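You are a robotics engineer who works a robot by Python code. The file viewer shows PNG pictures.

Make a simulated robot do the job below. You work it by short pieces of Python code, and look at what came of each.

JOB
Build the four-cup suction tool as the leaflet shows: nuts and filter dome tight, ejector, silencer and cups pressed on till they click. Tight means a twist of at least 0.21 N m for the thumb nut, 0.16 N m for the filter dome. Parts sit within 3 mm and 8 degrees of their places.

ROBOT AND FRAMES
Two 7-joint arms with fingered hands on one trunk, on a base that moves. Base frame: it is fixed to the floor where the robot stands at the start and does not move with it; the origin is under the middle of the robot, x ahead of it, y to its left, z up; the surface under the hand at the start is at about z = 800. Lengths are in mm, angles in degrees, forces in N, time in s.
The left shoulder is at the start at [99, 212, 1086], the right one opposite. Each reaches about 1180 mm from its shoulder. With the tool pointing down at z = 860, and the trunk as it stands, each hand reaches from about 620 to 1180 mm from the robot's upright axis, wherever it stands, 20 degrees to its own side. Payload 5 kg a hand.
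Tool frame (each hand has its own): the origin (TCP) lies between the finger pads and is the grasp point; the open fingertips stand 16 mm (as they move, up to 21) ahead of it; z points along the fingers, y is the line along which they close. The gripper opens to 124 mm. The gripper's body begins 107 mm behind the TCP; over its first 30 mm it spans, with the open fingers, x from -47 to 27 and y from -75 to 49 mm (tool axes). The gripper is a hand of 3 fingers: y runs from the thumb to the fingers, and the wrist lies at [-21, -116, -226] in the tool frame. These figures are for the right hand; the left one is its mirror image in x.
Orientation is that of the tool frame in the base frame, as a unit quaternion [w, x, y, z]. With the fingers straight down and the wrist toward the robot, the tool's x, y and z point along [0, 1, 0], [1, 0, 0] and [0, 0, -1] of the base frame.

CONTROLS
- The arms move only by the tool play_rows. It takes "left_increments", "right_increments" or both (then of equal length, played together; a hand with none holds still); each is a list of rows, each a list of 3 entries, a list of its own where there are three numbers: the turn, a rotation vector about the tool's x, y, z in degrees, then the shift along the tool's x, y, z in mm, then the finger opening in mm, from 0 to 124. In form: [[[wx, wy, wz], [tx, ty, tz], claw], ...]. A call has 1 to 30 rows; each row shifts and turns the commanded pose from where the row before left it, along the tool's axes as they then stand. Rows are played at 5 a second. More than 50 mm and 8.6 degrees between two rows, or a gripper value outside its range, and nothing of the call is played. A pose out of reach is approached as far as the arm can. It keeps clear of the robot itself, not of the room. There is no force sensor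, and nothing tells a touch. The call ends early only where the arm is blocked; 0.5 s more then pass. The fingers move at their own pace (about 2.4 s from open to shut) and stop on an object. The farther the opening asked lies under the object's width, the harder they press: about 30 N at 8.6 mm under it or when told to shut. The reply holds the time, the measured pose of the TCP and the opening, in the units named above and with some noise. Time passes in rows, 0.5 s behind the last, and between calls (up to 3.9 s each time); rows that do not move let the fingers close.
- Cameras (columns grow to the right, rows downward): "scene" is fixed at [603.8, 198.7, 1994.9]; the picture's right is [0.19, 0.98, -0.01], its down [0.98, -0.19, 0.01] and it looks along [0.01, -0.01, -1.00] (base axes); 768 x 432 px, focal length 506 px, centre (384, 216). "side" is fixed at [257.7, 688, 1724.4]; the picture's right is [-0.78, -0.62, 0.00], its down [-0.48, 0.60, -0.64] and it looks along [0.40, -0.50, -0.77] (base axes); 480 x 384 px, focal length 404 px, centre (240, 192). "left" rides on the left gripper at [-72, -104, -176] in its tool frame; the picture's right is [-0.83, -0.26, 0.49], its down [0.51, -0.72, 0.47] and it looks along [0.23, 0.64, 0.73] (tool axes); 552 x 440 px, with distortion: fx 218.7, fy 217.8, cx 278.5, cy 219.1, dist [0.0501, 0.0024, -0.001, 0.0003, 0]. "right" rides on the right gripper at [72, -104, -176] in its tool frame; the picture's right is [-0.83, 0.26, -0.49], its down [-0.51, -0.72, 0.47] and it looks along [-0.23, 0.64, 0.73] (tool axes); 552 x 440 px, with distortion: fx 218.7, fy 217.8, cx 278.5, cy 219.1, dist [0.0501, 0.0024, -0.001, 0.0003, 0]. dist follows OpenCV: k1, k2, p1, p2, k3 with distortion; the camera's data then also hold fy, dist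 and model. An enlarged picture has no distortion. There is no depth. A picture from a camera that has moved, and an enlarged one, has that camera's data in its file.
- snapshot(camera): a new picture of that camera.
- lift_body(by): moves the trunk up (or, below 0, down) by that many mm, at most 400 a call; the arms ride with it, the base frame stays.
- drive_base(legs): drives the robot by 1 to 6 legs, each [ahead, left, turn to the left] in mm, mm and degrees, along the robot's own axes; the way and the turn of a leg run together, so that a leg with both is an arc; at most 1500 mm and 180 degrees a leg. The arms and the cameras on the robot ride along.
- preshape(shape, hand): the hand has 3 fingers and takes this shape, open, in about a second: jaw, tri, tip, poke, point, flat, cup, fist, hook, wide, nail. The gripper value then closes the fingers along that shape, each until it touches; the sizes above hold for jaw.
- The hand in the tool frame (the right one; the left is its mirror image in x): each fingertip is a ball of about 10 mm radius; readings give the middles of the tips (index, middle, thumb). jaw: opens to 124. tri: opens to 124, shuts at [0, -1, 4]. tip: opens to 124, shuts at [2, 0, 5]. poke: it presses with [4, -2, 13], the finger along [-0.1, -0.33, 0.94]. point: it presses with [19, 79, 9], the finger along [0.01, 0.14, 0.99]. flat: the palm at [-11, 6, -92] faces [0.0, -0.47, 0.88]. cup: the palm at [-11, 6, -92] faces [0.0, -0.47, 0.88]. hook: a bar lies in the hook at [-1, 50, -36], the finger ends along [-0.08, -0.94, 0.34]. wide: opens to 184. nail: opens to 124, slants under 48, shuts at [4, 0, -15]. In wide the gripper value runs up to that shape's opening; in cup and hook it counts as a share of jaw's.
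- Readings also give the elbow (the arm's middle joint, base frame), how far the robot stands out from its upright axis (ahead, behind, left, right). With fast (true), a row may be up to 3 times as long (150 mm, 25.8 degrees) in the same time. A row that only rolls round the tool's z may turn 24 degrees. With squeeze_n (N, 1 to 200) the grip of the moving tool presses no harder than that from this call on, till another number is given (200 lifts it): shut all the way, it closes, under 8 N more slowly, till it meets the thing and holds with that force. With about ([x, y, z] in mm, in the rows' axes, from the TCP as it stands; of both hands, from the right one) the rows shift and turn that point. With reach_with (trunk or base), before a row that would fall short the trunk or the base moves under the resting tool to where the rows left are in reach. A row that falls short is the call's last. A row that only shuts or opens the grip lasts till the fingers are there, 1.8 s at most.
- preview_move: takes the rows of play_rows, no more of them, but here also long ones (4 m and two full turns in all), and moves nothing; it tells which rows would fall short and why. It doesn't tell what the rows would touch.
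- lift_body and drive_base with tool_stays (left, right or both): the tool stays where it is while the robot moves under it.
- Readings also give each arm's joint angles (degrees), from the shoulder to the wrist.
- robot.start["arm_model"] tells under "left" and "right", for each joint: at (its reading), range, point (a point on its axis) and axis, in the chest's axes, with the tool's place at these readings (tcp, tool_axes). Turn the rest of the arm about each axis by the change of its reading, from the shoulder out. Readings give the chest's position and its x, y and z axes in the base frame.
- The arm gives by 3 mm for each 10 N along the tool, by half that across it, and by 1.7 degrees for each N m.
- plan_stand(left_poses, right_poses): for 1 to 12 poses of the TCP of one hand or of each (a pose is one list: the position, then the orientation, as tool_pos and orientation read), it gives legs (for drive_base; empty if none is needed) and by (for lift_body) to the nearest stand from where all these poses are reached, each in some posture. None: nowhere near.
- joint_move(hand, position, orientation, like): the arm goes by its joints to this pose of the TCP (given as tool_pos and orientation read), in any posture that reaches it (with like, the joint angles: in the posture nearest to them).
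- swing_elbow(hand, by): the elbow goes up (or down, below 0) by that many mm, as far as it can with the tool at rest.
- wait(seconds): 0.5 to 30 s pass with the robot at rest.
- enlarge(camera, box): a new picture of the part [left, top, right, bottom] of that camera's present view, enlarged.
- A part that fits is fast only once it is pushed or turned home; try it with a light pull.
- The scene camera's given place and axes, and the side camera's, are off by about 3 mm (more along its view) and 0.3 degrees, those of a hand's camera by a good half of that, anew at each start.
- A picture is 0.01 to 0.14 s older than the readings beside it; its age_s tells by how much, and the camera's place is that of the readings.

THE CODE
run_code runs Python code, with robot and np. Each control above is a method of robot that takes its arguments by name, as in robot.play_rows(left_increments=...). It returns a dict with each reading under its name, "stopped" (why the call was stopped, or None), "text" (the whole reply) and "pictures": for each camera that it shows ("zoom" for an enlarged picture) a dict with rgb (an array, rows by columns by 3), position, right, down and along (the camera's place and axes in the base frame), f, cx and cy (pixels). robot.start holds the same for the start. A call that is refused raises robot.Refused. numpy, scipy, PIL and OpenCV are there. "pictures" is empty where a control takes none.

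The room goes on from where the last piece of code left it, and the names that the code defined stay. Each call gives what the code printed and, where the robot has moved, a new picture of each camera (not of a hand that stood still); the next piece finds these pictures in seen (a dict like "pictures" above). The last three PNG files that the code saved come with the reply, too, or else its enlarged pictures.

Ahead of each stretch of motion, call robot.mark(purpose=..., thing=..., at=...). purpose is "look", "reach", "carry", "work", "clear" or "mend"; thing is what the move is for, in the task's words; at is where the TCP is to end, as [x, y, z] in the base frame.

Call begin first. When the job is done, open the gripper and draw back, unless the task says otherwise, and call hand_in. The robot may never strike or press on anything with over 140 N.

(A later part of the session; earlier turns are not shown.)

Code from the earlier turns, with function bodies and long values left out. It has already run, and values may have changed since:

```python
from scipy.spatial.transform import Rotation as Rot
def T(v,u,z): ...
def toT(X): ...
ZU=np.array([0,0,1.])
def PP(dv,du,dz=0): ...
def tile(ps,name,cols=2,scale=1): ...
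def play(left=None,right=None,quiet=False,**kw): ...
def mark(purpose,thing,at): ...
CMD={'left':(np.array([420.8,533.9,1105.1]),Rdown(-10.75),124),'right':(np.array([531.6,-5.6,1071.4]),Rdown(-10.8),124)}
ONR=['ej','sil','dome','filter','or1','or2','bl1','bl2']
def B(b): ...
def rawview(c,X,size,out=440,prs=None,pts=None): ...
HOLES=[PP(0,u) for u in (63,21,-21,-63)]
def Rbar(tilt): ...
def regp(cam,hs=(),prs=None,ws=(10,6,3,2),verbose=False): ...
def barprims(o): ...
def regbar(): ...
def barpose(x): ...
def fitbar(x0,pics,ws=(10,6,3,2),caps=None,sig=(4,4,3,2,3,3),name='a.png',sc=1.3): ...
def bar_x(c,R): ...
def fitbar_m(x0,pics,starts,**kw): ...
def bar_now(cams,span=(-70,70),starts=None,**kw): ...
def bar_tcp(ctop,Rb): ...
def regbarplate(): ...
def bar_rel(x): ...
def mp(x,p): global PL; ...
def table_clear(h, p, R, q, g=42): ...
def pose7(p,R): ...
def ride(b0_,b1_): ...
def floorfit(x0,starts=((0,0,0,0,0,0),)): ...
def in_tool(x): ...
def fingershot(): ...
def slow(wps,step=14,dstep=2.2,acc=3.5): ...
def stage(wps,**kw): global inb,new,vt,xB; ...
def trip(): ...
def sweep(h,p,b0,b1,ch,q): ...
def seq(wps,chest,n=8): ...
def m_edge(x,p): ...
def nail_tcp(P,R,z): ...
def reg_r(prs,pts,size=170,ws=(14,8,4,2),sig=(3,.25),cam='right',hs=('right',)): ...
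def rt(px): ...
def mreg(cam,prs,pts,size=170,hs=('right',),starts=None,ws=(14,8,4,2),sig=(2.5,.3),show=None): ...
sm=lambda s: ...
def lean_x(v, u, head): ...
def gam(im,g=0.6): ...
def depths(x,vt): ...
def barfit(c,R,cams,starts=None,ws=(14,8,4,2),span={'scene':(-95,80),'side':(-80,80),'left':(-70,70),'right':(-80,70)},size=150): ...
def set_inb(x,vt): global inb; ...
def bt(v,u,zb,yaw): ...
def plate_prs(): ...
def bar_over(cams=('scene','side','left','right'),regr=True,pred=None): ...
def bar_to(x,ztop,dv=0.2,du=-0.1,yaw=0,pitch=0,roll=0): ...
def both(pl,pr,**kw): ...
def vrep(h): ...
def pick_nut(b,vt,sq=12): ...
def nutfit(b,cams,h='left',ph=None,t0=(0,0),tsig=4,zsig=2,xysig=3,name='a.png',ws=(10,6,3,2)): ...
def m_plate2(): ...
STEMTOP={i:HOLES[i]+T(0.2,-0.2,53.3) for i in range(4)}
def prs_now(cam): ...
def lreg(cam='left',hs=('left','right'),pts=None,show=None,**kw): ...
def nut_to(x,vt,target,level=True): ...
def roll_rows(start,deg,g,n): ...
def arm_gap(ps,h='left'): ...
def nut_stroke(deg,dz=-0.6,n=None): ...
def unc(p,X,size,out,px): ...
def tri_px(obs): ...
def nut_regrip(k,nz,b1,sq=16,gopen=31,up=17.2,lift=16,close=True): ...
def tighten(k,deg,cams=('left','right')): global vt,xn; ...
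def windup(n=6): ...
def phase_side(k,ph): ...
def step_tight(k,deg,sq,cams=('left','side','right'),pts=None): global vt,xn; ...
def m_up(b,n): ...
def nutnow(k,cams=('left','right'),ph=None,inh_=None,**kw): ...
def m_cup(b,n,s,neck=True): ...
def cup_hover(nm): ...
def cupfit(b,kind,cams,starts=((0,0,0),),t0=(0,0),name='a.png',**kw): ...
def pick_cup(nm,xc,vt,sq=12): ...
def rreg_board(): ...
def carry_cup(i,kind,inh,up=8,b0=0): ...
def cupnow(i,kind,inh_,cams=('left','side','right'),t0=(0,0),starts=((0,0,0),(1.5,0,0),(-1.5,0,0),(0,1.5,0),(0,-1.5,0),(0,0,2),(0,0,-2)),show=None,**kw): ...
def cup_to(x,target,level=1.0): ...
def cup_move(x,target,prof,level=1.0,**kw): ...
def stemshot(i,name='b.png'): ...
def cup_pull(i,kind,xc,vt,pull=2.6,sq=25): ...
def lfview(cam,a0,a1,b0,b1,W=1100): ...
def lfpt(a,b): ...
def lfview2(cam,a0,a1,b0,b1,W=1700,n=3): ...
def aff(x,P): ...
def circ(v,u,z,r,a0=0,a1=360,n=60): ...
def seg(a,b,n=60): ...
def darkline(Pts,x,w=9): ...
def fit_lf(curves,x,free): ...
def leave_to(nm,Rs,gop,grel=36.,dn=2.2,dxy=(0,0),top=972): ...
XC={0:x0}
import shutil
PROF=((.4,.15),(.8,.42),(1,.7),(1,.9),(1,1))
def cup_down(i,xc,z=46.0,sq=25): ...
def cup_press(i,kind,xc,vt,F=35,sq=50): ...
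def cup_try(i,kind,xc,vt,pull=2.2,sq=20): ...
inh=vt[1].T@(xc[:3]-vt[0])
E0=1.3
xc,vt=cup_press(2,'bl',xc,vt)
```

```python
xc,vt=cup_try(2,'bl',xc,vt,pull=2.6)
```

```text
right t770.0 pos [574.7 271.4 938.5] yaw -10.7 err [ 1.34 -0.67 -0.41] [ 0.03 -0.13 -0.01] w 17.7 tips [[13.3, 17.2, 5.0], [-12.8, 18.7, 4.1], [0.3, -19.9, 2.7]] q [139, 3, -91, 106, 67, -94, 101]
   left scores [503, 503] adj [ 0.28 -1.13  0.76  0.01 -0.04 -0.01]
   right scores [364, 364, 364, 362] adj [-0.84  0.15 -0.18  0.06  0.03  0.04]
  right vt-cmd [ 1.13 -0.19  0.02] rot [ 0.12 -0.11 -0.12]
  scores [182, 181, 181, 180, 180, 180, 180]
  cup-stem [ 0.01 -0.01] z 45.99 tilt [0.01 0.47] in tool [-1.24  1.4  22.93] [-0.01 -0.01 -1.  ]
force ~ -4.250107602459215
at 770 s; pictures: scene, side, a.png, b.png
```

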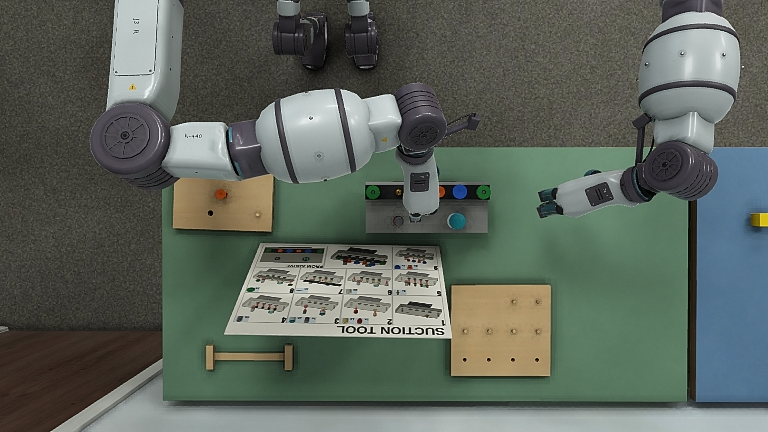

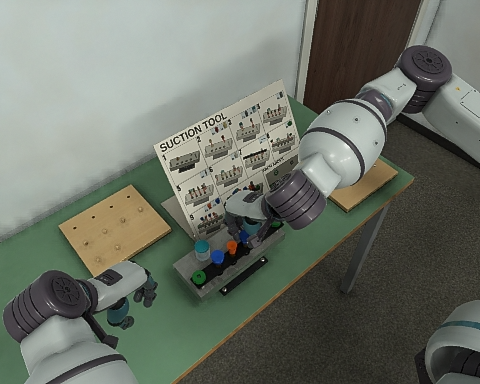

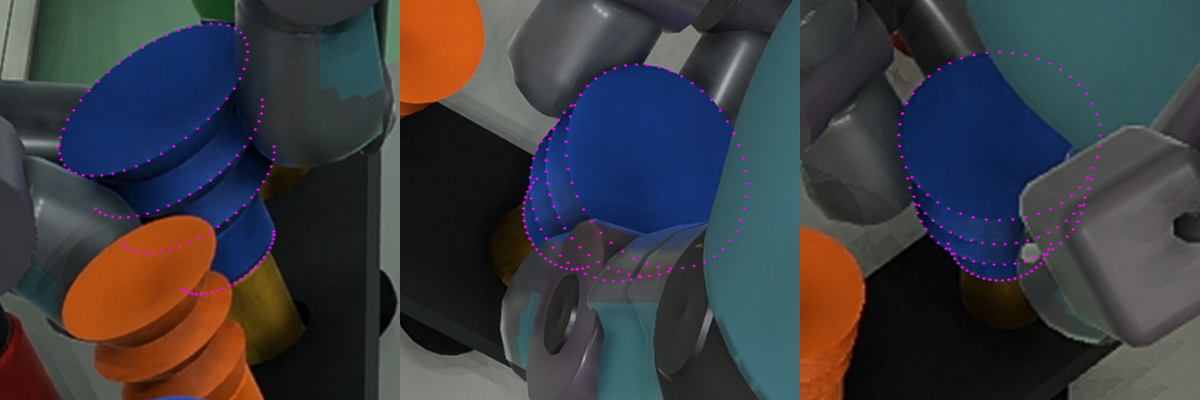

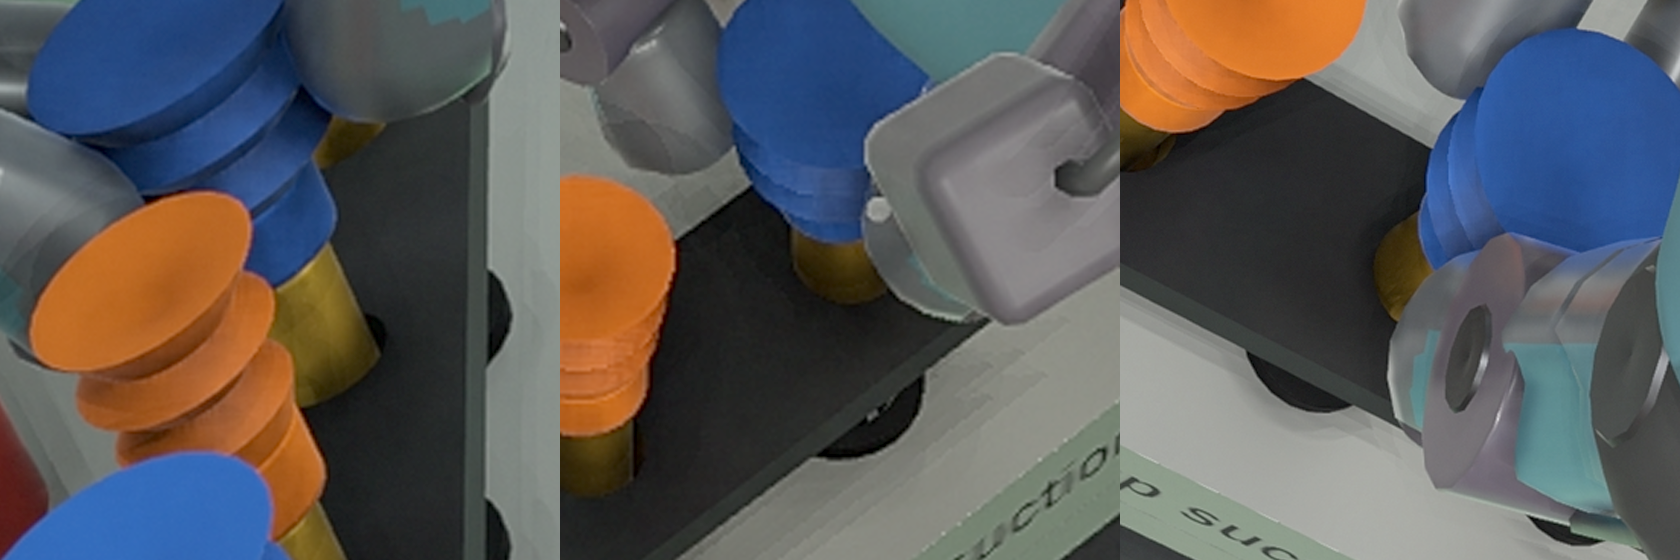

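```python
c0,R0_,g0=CMD['right']; inh=vt[1].T@(xc[:3]-vt[0])
play(right=[(c0+[0,0,d],R0_,g0) for d in (.6,1.1,1.1)],squeeze_n=20)
xc,vt=cupnow(2,'bl',inh,cams=('left','right','side')); print('force ~',((vt[0]-CMD['right'][0])[2]-E0)/.3); stemshot(2)
```

```text
right t770.7 pos [575.6 271.6 939.9] yaw -10.7 err [ 2.24 -0.47 -0.11] [ 0.03 -0.13 -0.01] w 17.6 tips [[13.1, 16.4, 4.7], [-13.3, 18.3, 4.7], [0.3, -19.9, 2.7]] q [139, 4, -91, 106, 67, -94, 101]
   left scores [503, 503] adj [ 0.22 -1.16  0.72  0.   -0.04 -0.01]
   right scores [380, 380, 379, 379] adj [-1.37 -0.06  0.19 -0.02 -0.07 -0.04]
  right vt-cmd [ 1.26 -0.95 -0.3 ] rot [ 0.2  -0.01 -0.07]
  scores [175, 175, 174, 174, 174, 174, 174]
  cup-stem [-0.06 -0.51] z 46.45 tilt [0.79 0.38] in tool [-1.    1.26 23.24] [-0.02 -0.01 -1.  ]
force ~ -5.345439933641728
at 771 s; pictures: scene, side, a.png, b.png
```

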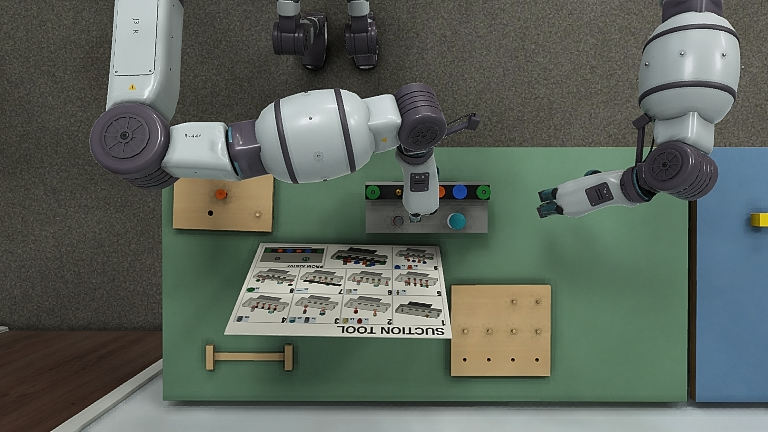

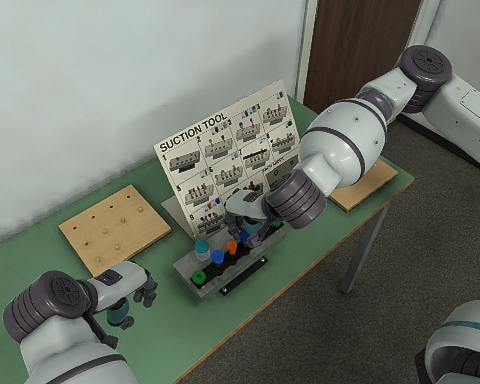

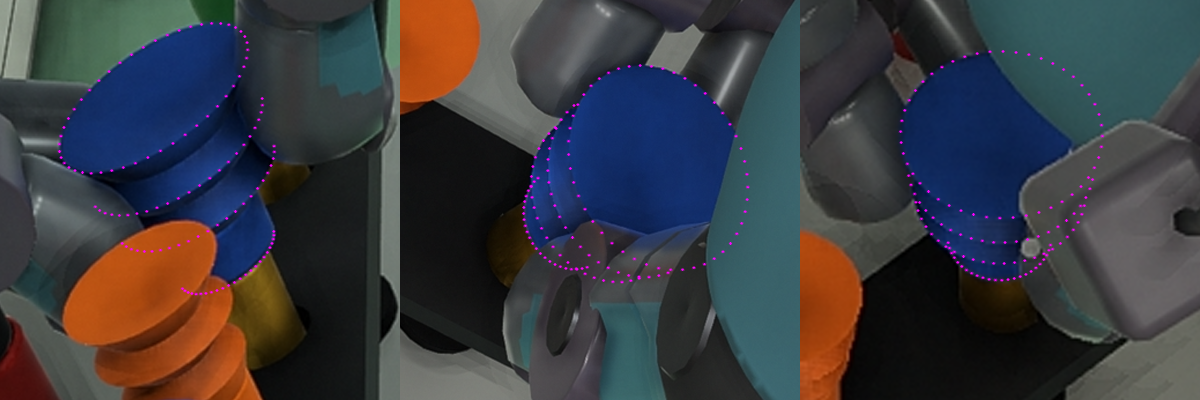

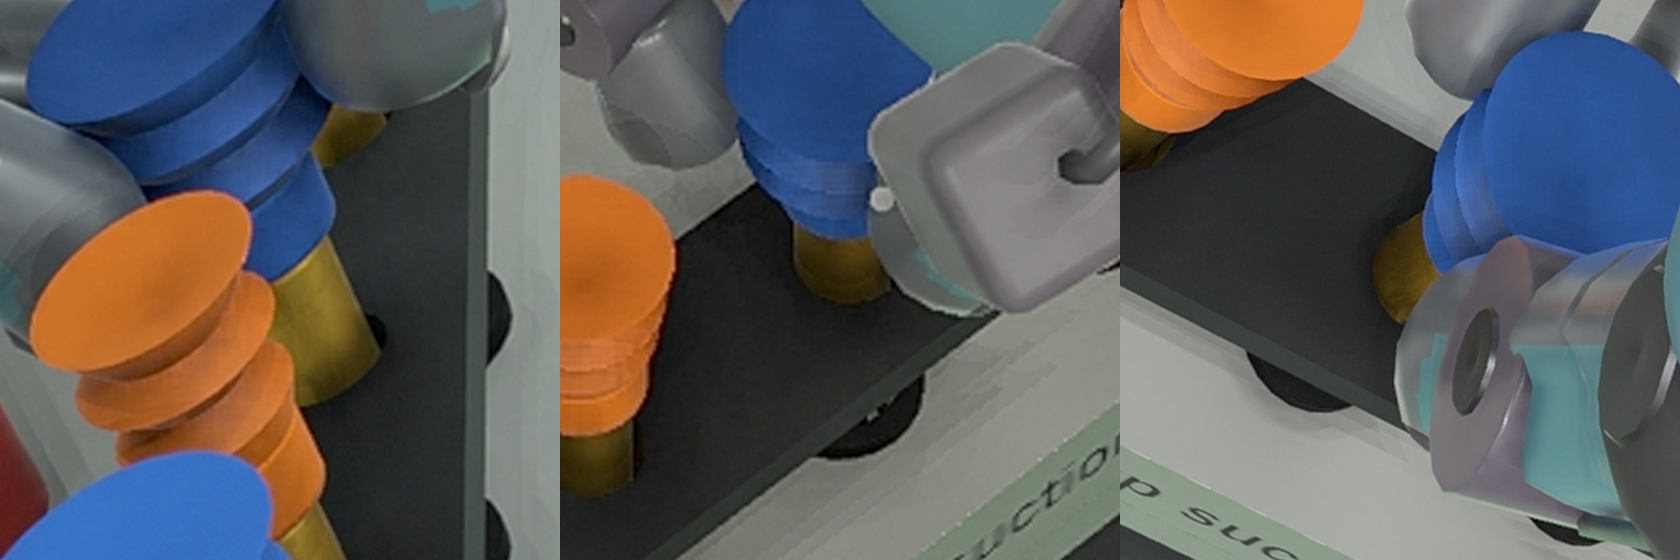

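```python
pre,ps,goal=leave_to('or2',B(0),36.,grel=37.,dn=3.0,dxy=(0,0))
mark('clear','blue cup',ps[2][0]); play(right=pre)
mark('reach','orange cup',goal-[0,0,24]); play(right=ps)
xc,vt=cup_hover('or2'); shutil.copy('a.png','b.png')
lreg('left',pts=[PP(25,-90,10),PP(25,70,10)],starts=[np.array([0,-1.3,1.4]),np.zeros(3)])
x2=cupfit(np.r_[STEMTOP[2][:2],915.7],'bl',('left','side','scene'),starts=((0,0,0),(1,0,0),(0,1,0),(0,0,1.5),(0,0,-1.5)),zsig=2,tsig=4)
print('cup2',toT(x2[:3]-STEMTOP[2])[:2],x2[2]-870,x2[3:5]); XC[2]=x2
```

```text
[[513, 374, 946], [513, 374, 955], [513, 370, 963], [513, 350, 969], [512, 311, 971], [511, 271, 969], [510, 231, 968], [509, 192, 966], [509, 152, 961], [510, 113, 952], [511, 74, 943], [513, 35, 934], [514, -3, 925], [515, -36, 917], [516, -48, 909], [516, -55, 901], [516, -60, 893], [516, -65, 884], [516, -69, 875], [516, -73, 867]]
  n 23 clear (np.float64(112.7), 22, 3) | every row is in reach right fingertips at the last pose, as now bent (base frame): [[512.0, -158.0, 862.0], [5
right t772.4 pos [575.  271.9 938. ] yaw -10.7 err [ 1.64 -0.17  0.99] [ 0.03 -0.13 -0.01] w 37.4 tips [[10.9, 28.2, 4.5], [-12.4, 27.5, 5.3], [0.0, -30.4, 2.6]] q [139, 3, -91, 106, 67, -94, 101]
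right t776.8 pos [ 494.6 -168.5  866.5] yaw -10.9 err [ 1.37 -0.55 -0.4 ] [-0.02 -0.16 -0.17] w 37.4 tips [[11.9, 26.8, 5.4], [-12.4, 27.5, 5.3], [-0.7, -29.2, 3.2]] q [132, 64, -95, 136, 56, -78, 77]
   right scores [135, 135, 135] adj [ 0.64  0.36 -0.37 -0.01  0.08 -0.01]
  right vt-cmd [ 1.05 -1.31  0.05] rot [ 0.09 -0.11 -0.11]
  scores [189]
  cup [-0.05  0.07  0.  ] in tool [ 0.89 -0.18 49.26]
   left scores [496, 496] adj [-0.08 -1.08  0.25 -0.01  0.01 -0.04]
  scores [229, 229, 229, 229, 228]
cup2 [-0.59 -0.71] 46.14550244887141 [-0.02  0.05]
at 777 s; pictures: scene, right, side, b.png, a.png
```

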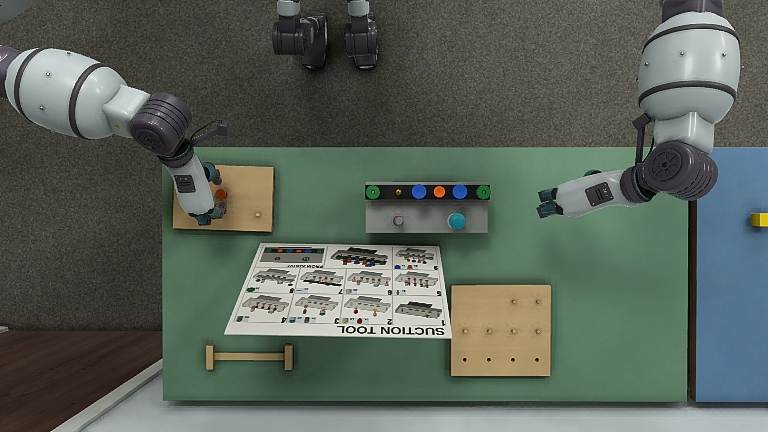

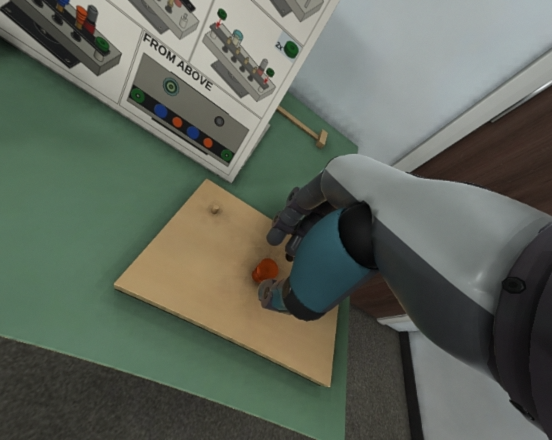

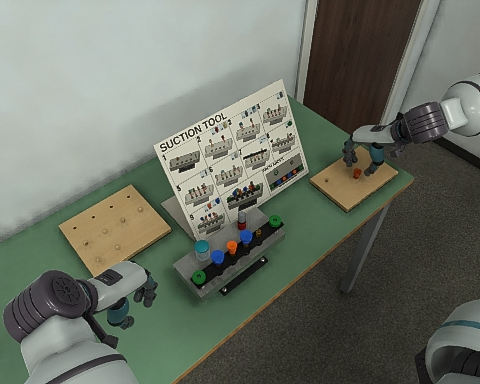

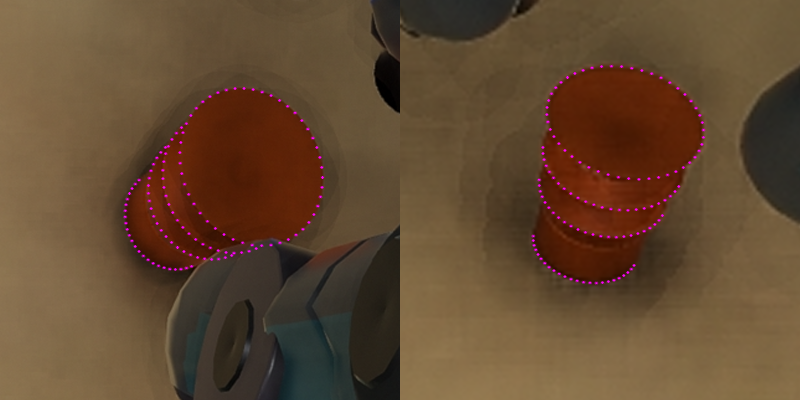

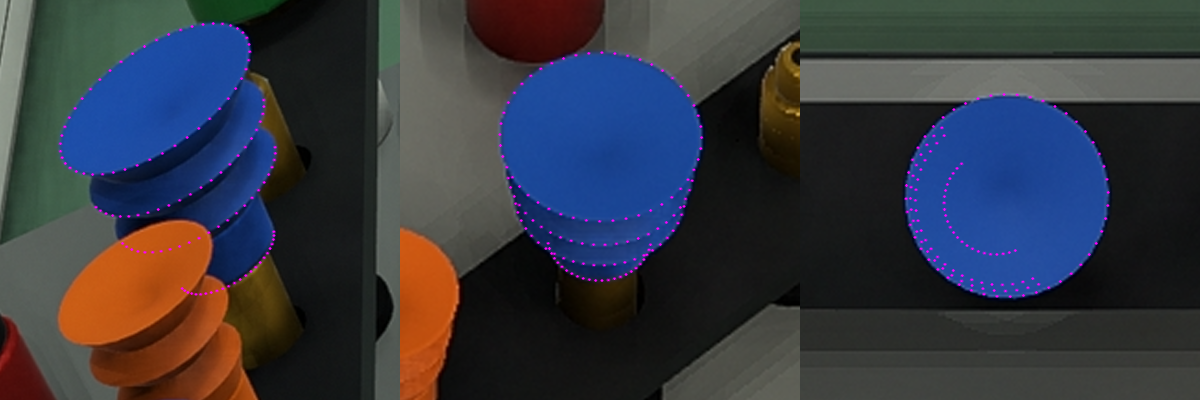

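```python
c0,R0_,g0=CMD['right']; b=xc[:3]; Q=Rot.from_rotvec(np.cross(-vt[1][:,2],ZU)).as_matrix(); R1=Q@R0_
d=b-(vt[0]+Q@vt[1]@np.array([-.8,0,25.0])); print('move',toT(d))
ps=[(c0+np.r_[d[:2]*a,d[2]*s],R1,g0) for a,s in ((.7,.12),(1,.35),(1,.6),(1,.8),(1,.93),(1,1))]
play(right=ps+[(ps[-1][0],R1,0.)]*3,squeeze_n=12); ONR.remove('or2')
tile([gam(rawview(c,b+[0,0,15],70,500),.7) for c in ('right','side','left')],'a.png',cols=3)
```

```text
move [ -0.1    1.78 -24.25]
right t780.1 pos [ 495.2 -166.1  843. ] yaw -10.9 err [1.73 0.08 0.35] [ 0.08 -0.27 -0.17] w 11.2 tips [[13.3, 10.8, 4.8], [-12.7, 13.7, 4.7], [0.1, -19.3, 3.0]] q [130, 63, -97, 136, 52, -76, 78]
at 780 s; pictures: scene, right, side, a.png
```

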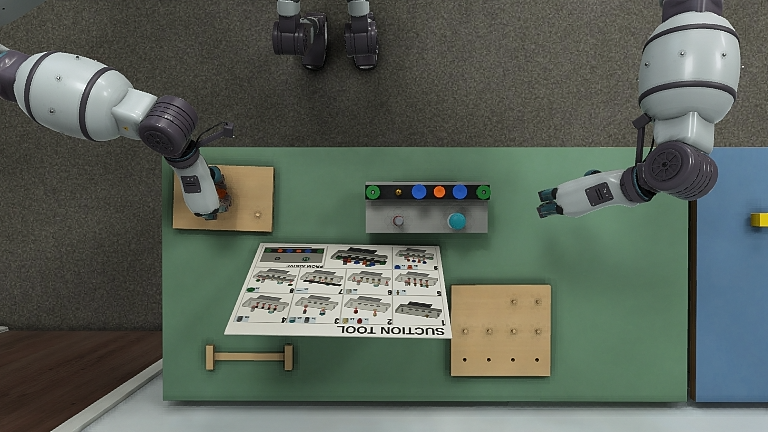

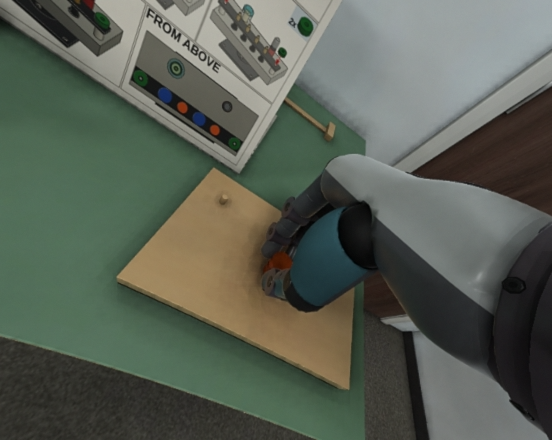

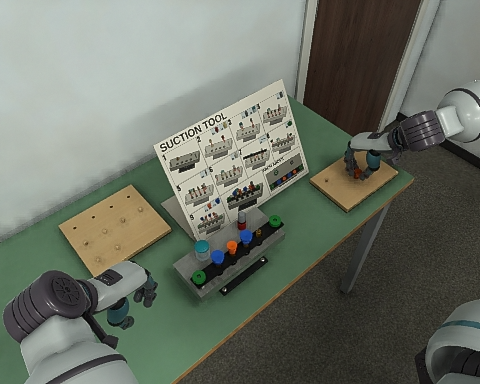

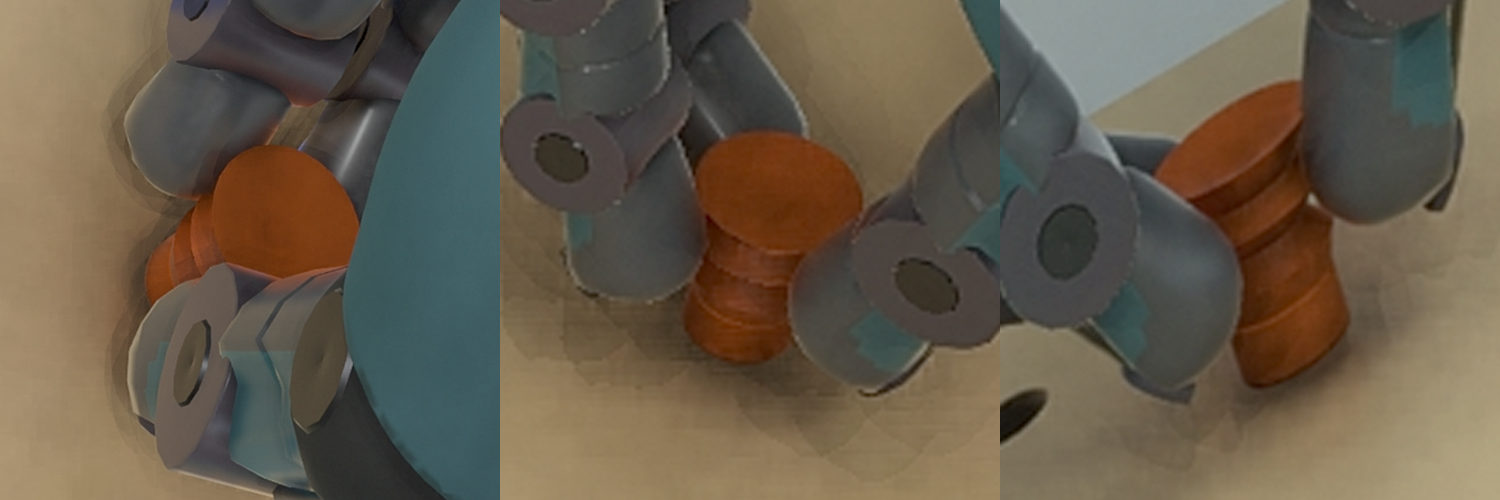

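```python
inh=np.array([-1.2,-.8,24.8])
carry_cup(3,'or',inh,up=7)
xc,vt=cupnow(3,'or',inh,cams=('left','right','side')); print('E0 now',(vt[0]-CMD['right'][0])[2]); stemshot(3)
```

```text
[[516, -72, 850], [516, -71, 859], [516, -66, 881], [516, -50, 912], [516, -17, 923], [516, 17, 932], [516, 51, 941], [516, 86, 950], [516, 120, 959], [516, 154, 967], [516, 189, 972], [516, 224, 972], [516, 260, 972], [516, 295, 972], [516, 318, 971], [516, 324, 967], [516, 327, 961], [516, 331, 955]]
  n 18 clear (np.float64(115.9), 0, 3) | every row is in reach right fingertips at the last pose, as now bent (base frame): [[583.0, 240.0, 951.0], [58
arm gap 235.67484286518794
right t784.3 pos [570.3 230.1 955.2] yaw -10.9 err [ 2.03  0.82 -0.15] [ 0.    0.   -0.17] w 11.3 tips [[13.3, 10.8, 4.8], [-12.7, 13.7, 4.7], [0.1, -19.3, 3.0]] q [140, 9, -90, 111, 67, -94, 101]
   left scores [524, 524] adj [ 0.18 -0.99  0.69  0.01 -0.04 -0.01]
   right scores [421, 421, 421, 421] adj [ 0.16 -0.04  0.33  0.01 -0.06  0.11]
  right vt-cmd [ 1.48 -0.11  0.09] rot [ 0.18 -0.17 -0.15]
  scores [171, 171, 171, 171, 171, 170, 170]
  cup-stem [ 1.03 -0.28] z 61.66 tilt [-0.03  0.42] in tool [-1.46 -1.3  23.77] [ 0.01  0.01 -1.  ]
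E0 now 0.0852992627525282
at 784 s; pictures: scene, right, side, a.png, b.png
```

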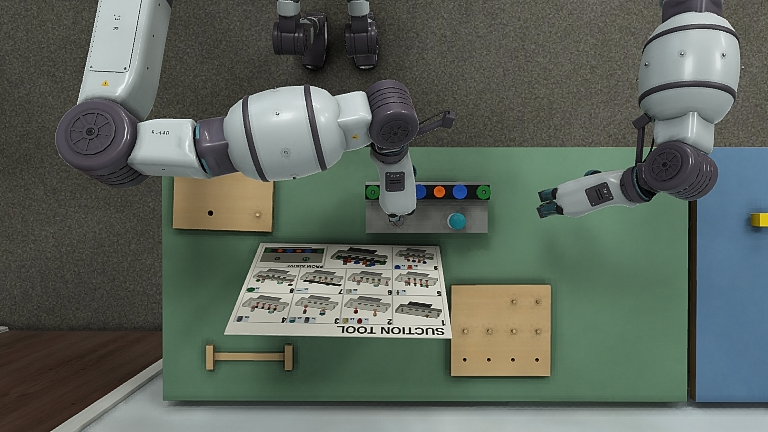

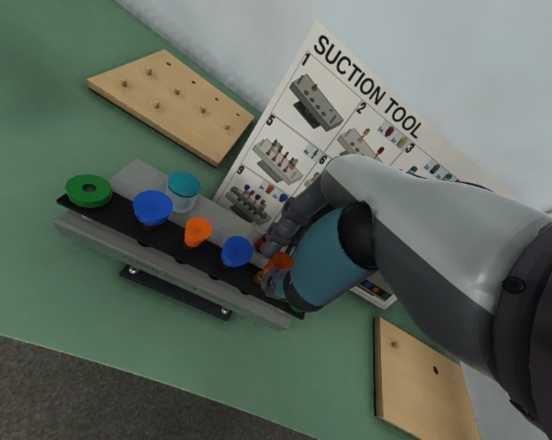

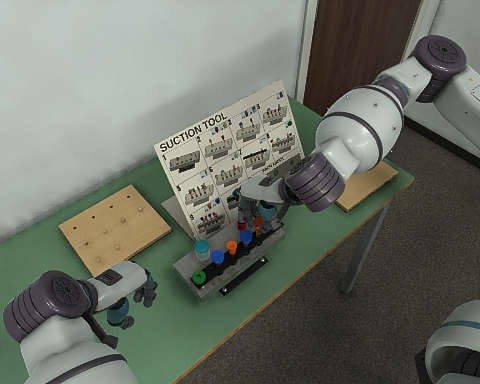

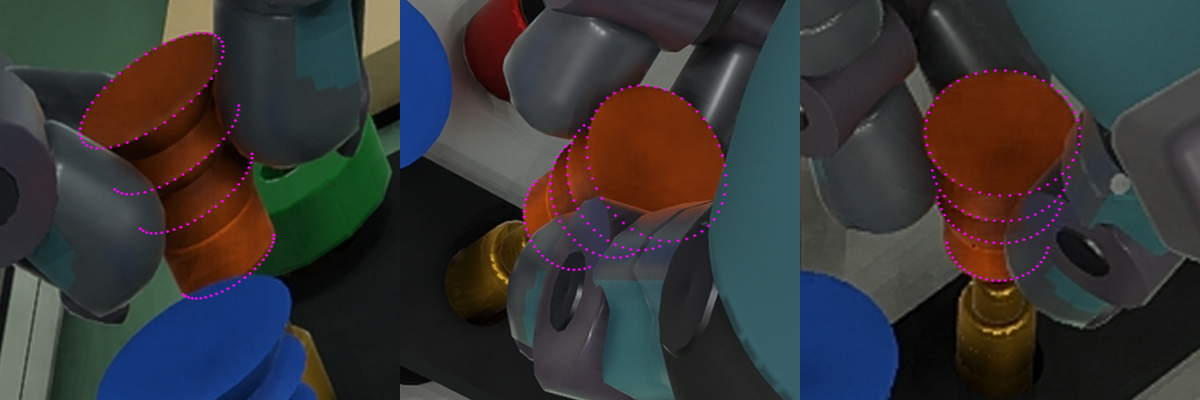

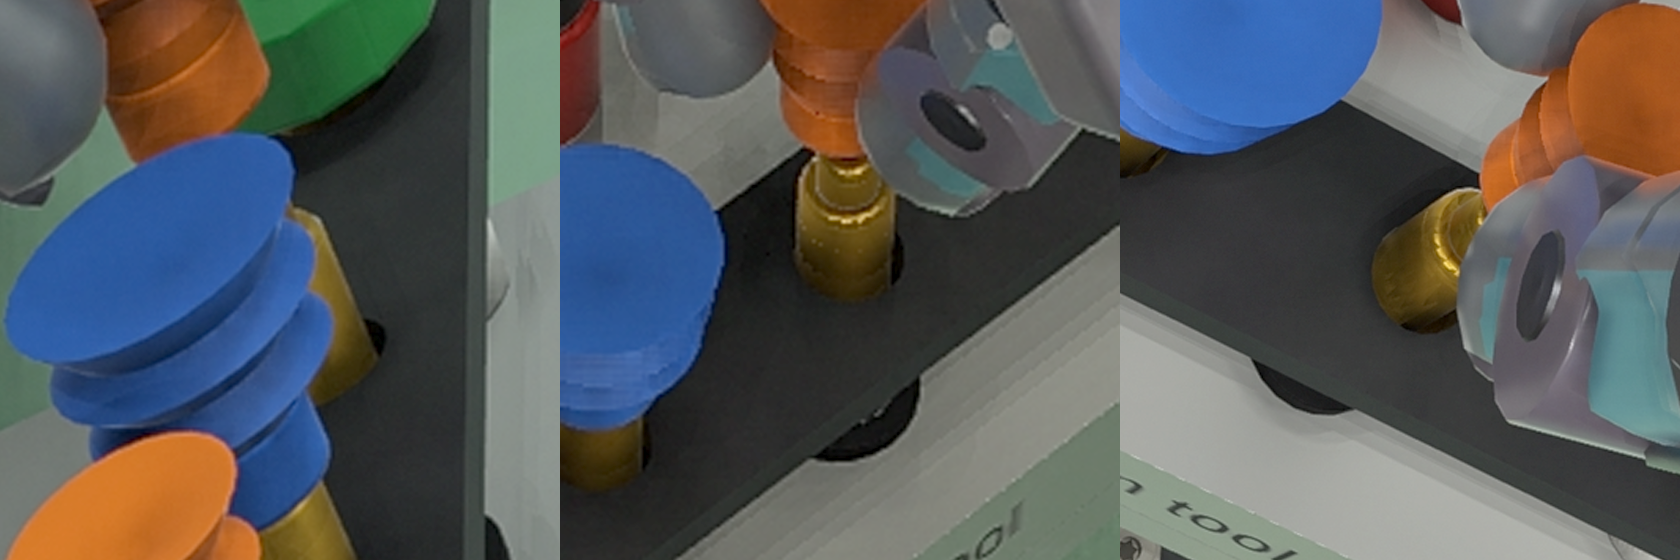

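```python
inh=vt[1].T@(xc[:3]-vt[0]); E0=0.6
D=xc[2]-916.0; zs=[1.0,2.8,4.8,6.3,7.6,8.9,10.2,11.5,12.9,14.3,D]
cup_move(xc,np.r_[STEMTOP[3][:2]-[.15,0],916.0],[(min(1,(k+1)/2.5),z/D) for k,z in enumerate(zs)],level=.8,squeeze_n=25)
xc,vt=cupnow(3,'or',inh,cams=('left','right','side')); print('force ~',((vt[0]-CMD['right'][0])[2]-E0)/.3); stemshot(3)
```

```text
right t786.6 pos [567.4 229.4 940.1] yaw -10.7 err [ 0.38 -0.34  0.41] [ 0.01 -0.23 -0.01] w 8.4 tips [[12.2, 8.2, 5.1], [-12.9, 12.8, 5.2], [1.2, -16.0, 1.3]] q [139, 9, -91, 112, 65, -94, 102]
   left scores [510, 510] adj [ 0.12 -1.06  0.6   0.01 -0.02 -0.03]
   right scores [402, 402, 402, 402] adj [ 0.12 -0.73 -0.27  0.07 -0.04  0.03]
  right vt-cmd [-0.07 -0.59  1.1 ] rot [ 0.11 -0.22 -0.13]
  scores [119, 118, 118, 117, 117, 117, 70]
  cup-stem [-0.74 -0.25] z 47.53 tilt [1.59 1.69] in tool [-1.17 -0.37 23.25] [-0.02  0.04 -1.  ]
force ~ 1.6549618234050743
at 787 s; pictures: scene, right, side, a.png, b.png
```

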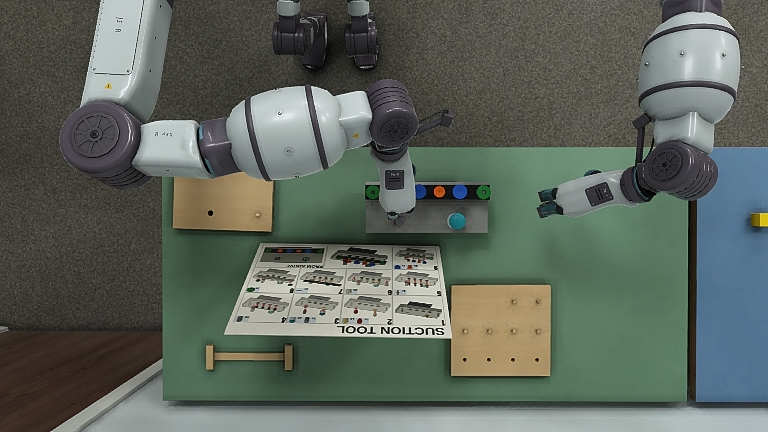

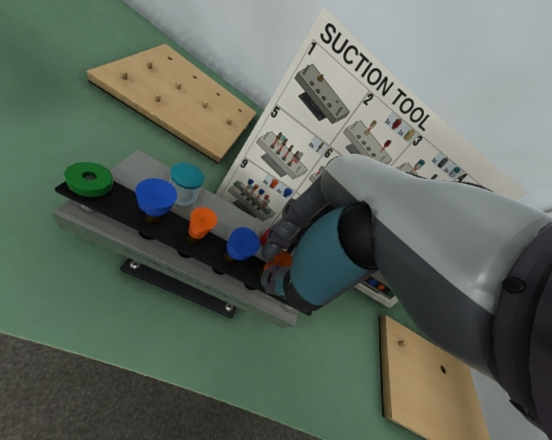

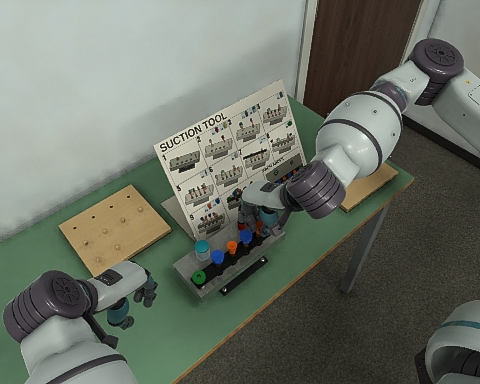

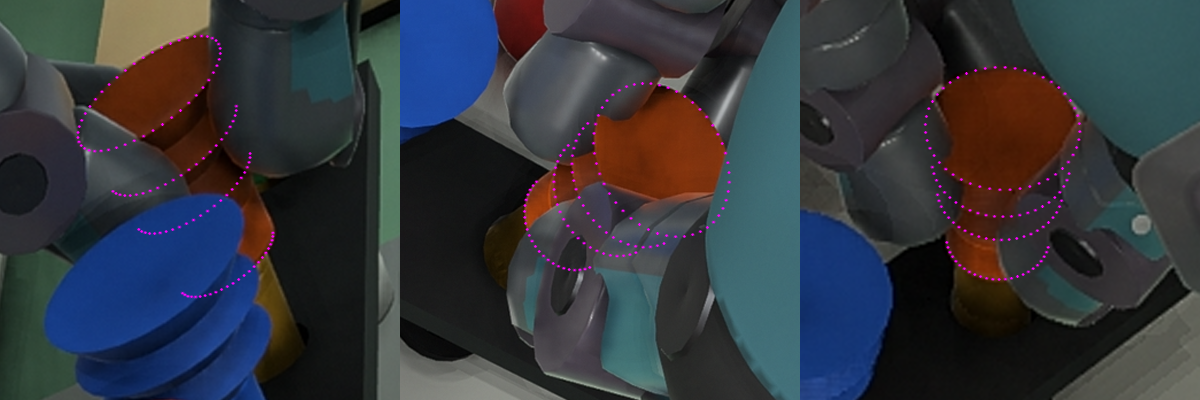

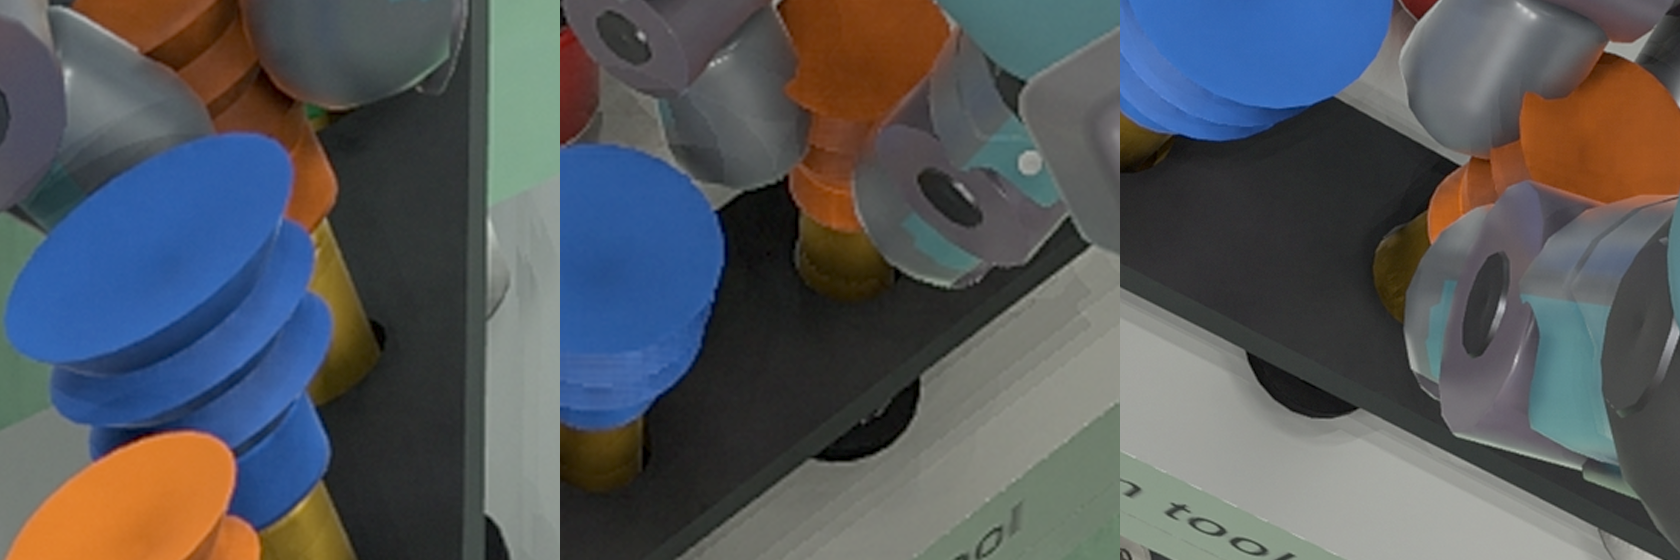

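```python
c0,R0_,g0=CMD['right']; inh=vt[1].T@(xc[:3]-vt[0])
d=(xc[2]-915.75)+33*.3-((vt[0]-c0)[2]-E0)+1.0; lat=T(.6,0,0)-T(0,0,0)
mark('work','orange cup',c0-[0,0,d])
play(right=[(c0+lat*min(1,3*s)-[0,0,d*s],R0_,g0) for s in (.1,.25,.42,.6,.78,.92,1,1)],squeeze_n=42)
xc,vt=cupnow(3,'or',inh-[0,0,.8],cams=('left','right','side')); print('force ~',((vt[0]-CMD['right'][0])[2]-E0)/.3); stemshot(3)
```

```text
right t788.3 pos [568.  230.4 937.5] yaw -10.9 err [0.39 0.77 9.99] [-0.02 -0.56 -0.17] w 9.0 tips [[12.2, 6.2, 2.5], [-14.1, 14.0, 4.9], [0.4, -14.8, 1.5]] q [138, 9, -92, 112, 64, -94, 102]
   left scores [523, 523] adj [ 1.05 -1.   -0.14  0.    0.01  0.03]
   right scores [364, 364, 364, 364] adj [-0.21 -0.44  0.14  0.02 -0.07  0.01]
  right vt-cmd [-0.58  0.11  9.9 ] rot [ 0.16 -0.55 -0.09]
  scores [94, 94, 93, 92, 92, 92, 64]
  cup-stem [0.58 0.17] z 45.74 tilt [0.93 1.19] in tool [-1.49  0.76 21.68] [-0.01  0.04 -1.  ]
force ~ 30.996254428699483
at 788 s; pictures: scene, right, side, a.png, b.png
```

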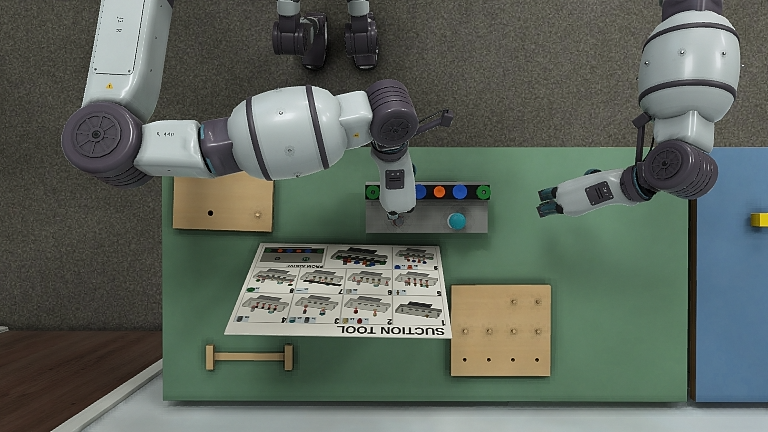

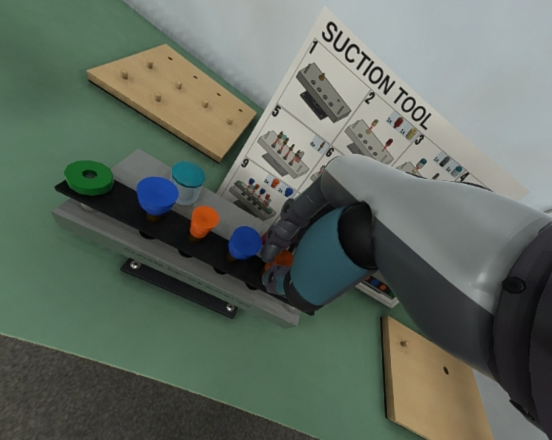

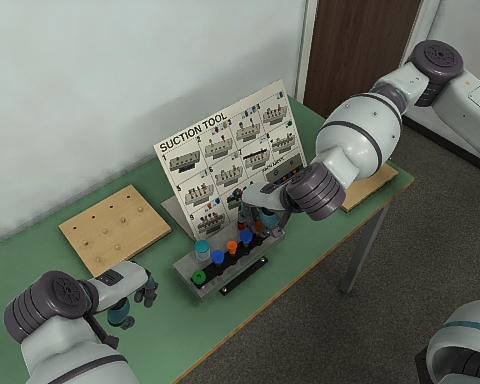

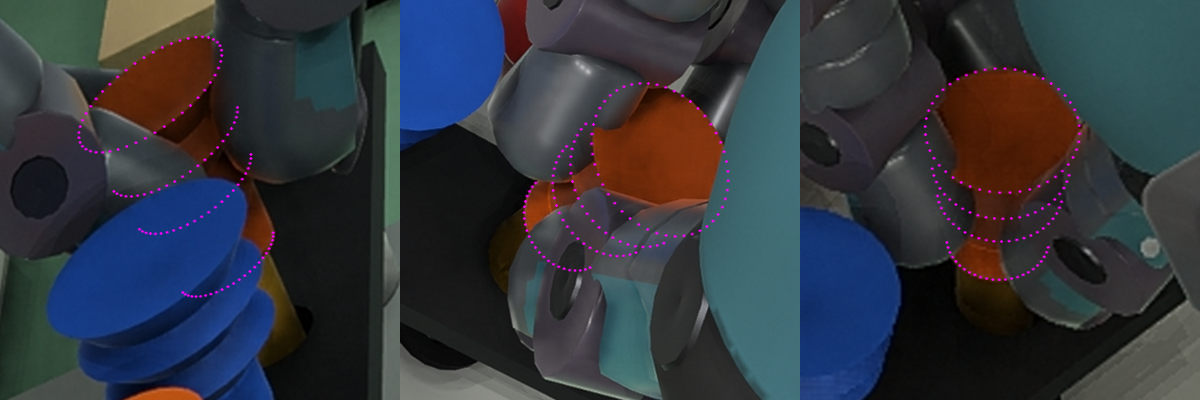

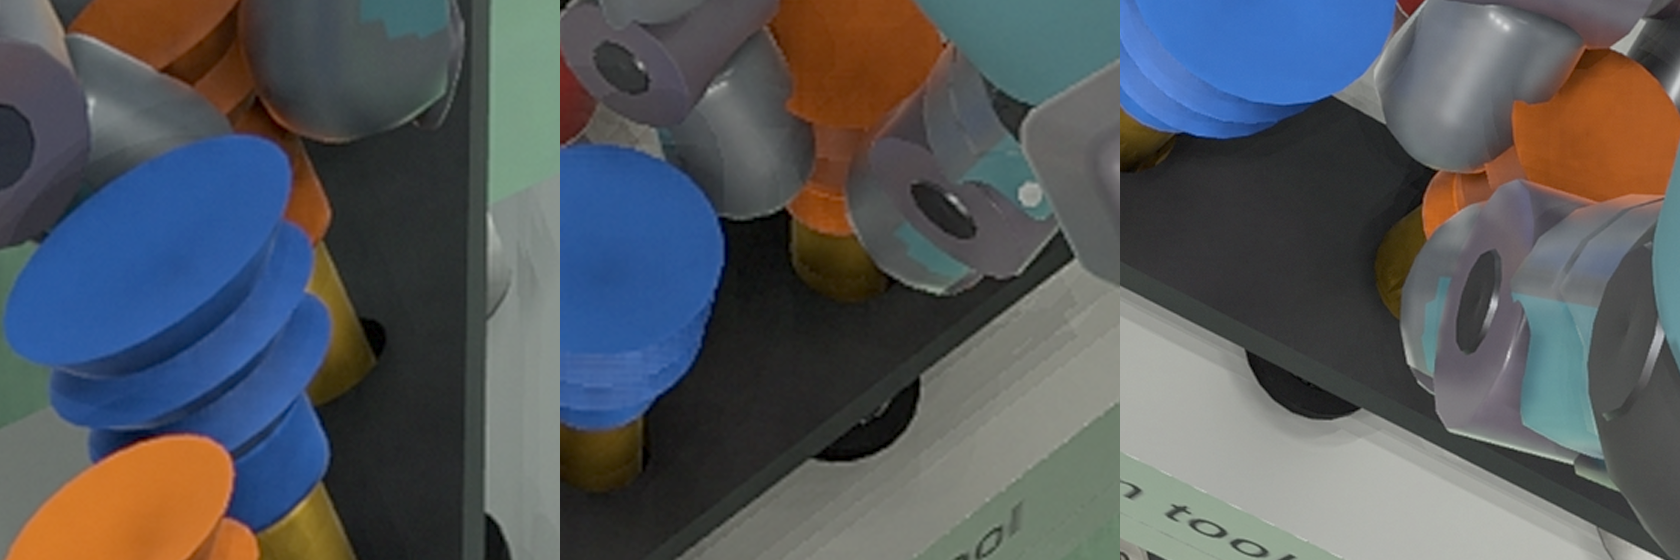

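```python
xc,vt=cup_try(3,'or',xc,vt,pull=3.0)
```

```text
right t790.0 pos [568.4 230.5 939. ] yaw -10.7 err [ 0.79  0.87 -0.81] [-0.23 -0.13 -0.01] w 9.0 tips [[12.3, 6.6, 4.2], [-13.2, 13.7, 5.0], [0.2, -15.4, 2.4]] q [139, 9, -92, 112, 65, -94, 102]
   left scores [509, 509] adj [ 1.1  -1.85  1.34 -0.04  0.12  0.06]
   right scores [374, 374, 374, 374] adj [ 0.42 -0.19  0.91 -0.07 -0.06  0.09]
  right vt-cmd [-0.06 -0.58 -1.02] rot [-0.07 -0.1  -0.07]
  scores [111, 111, 110, 110, 110, 110, 110]
  cup-stem [ 0.79 -0.25] z 46.35 tilt [1.67 0.72] in tool [-1.1   0.59 22.45] [-0.03  0.03 -1.  ]
force ~ -5.404462687387878
at 790 s; pictures: scene, side, a.png, b.png
```

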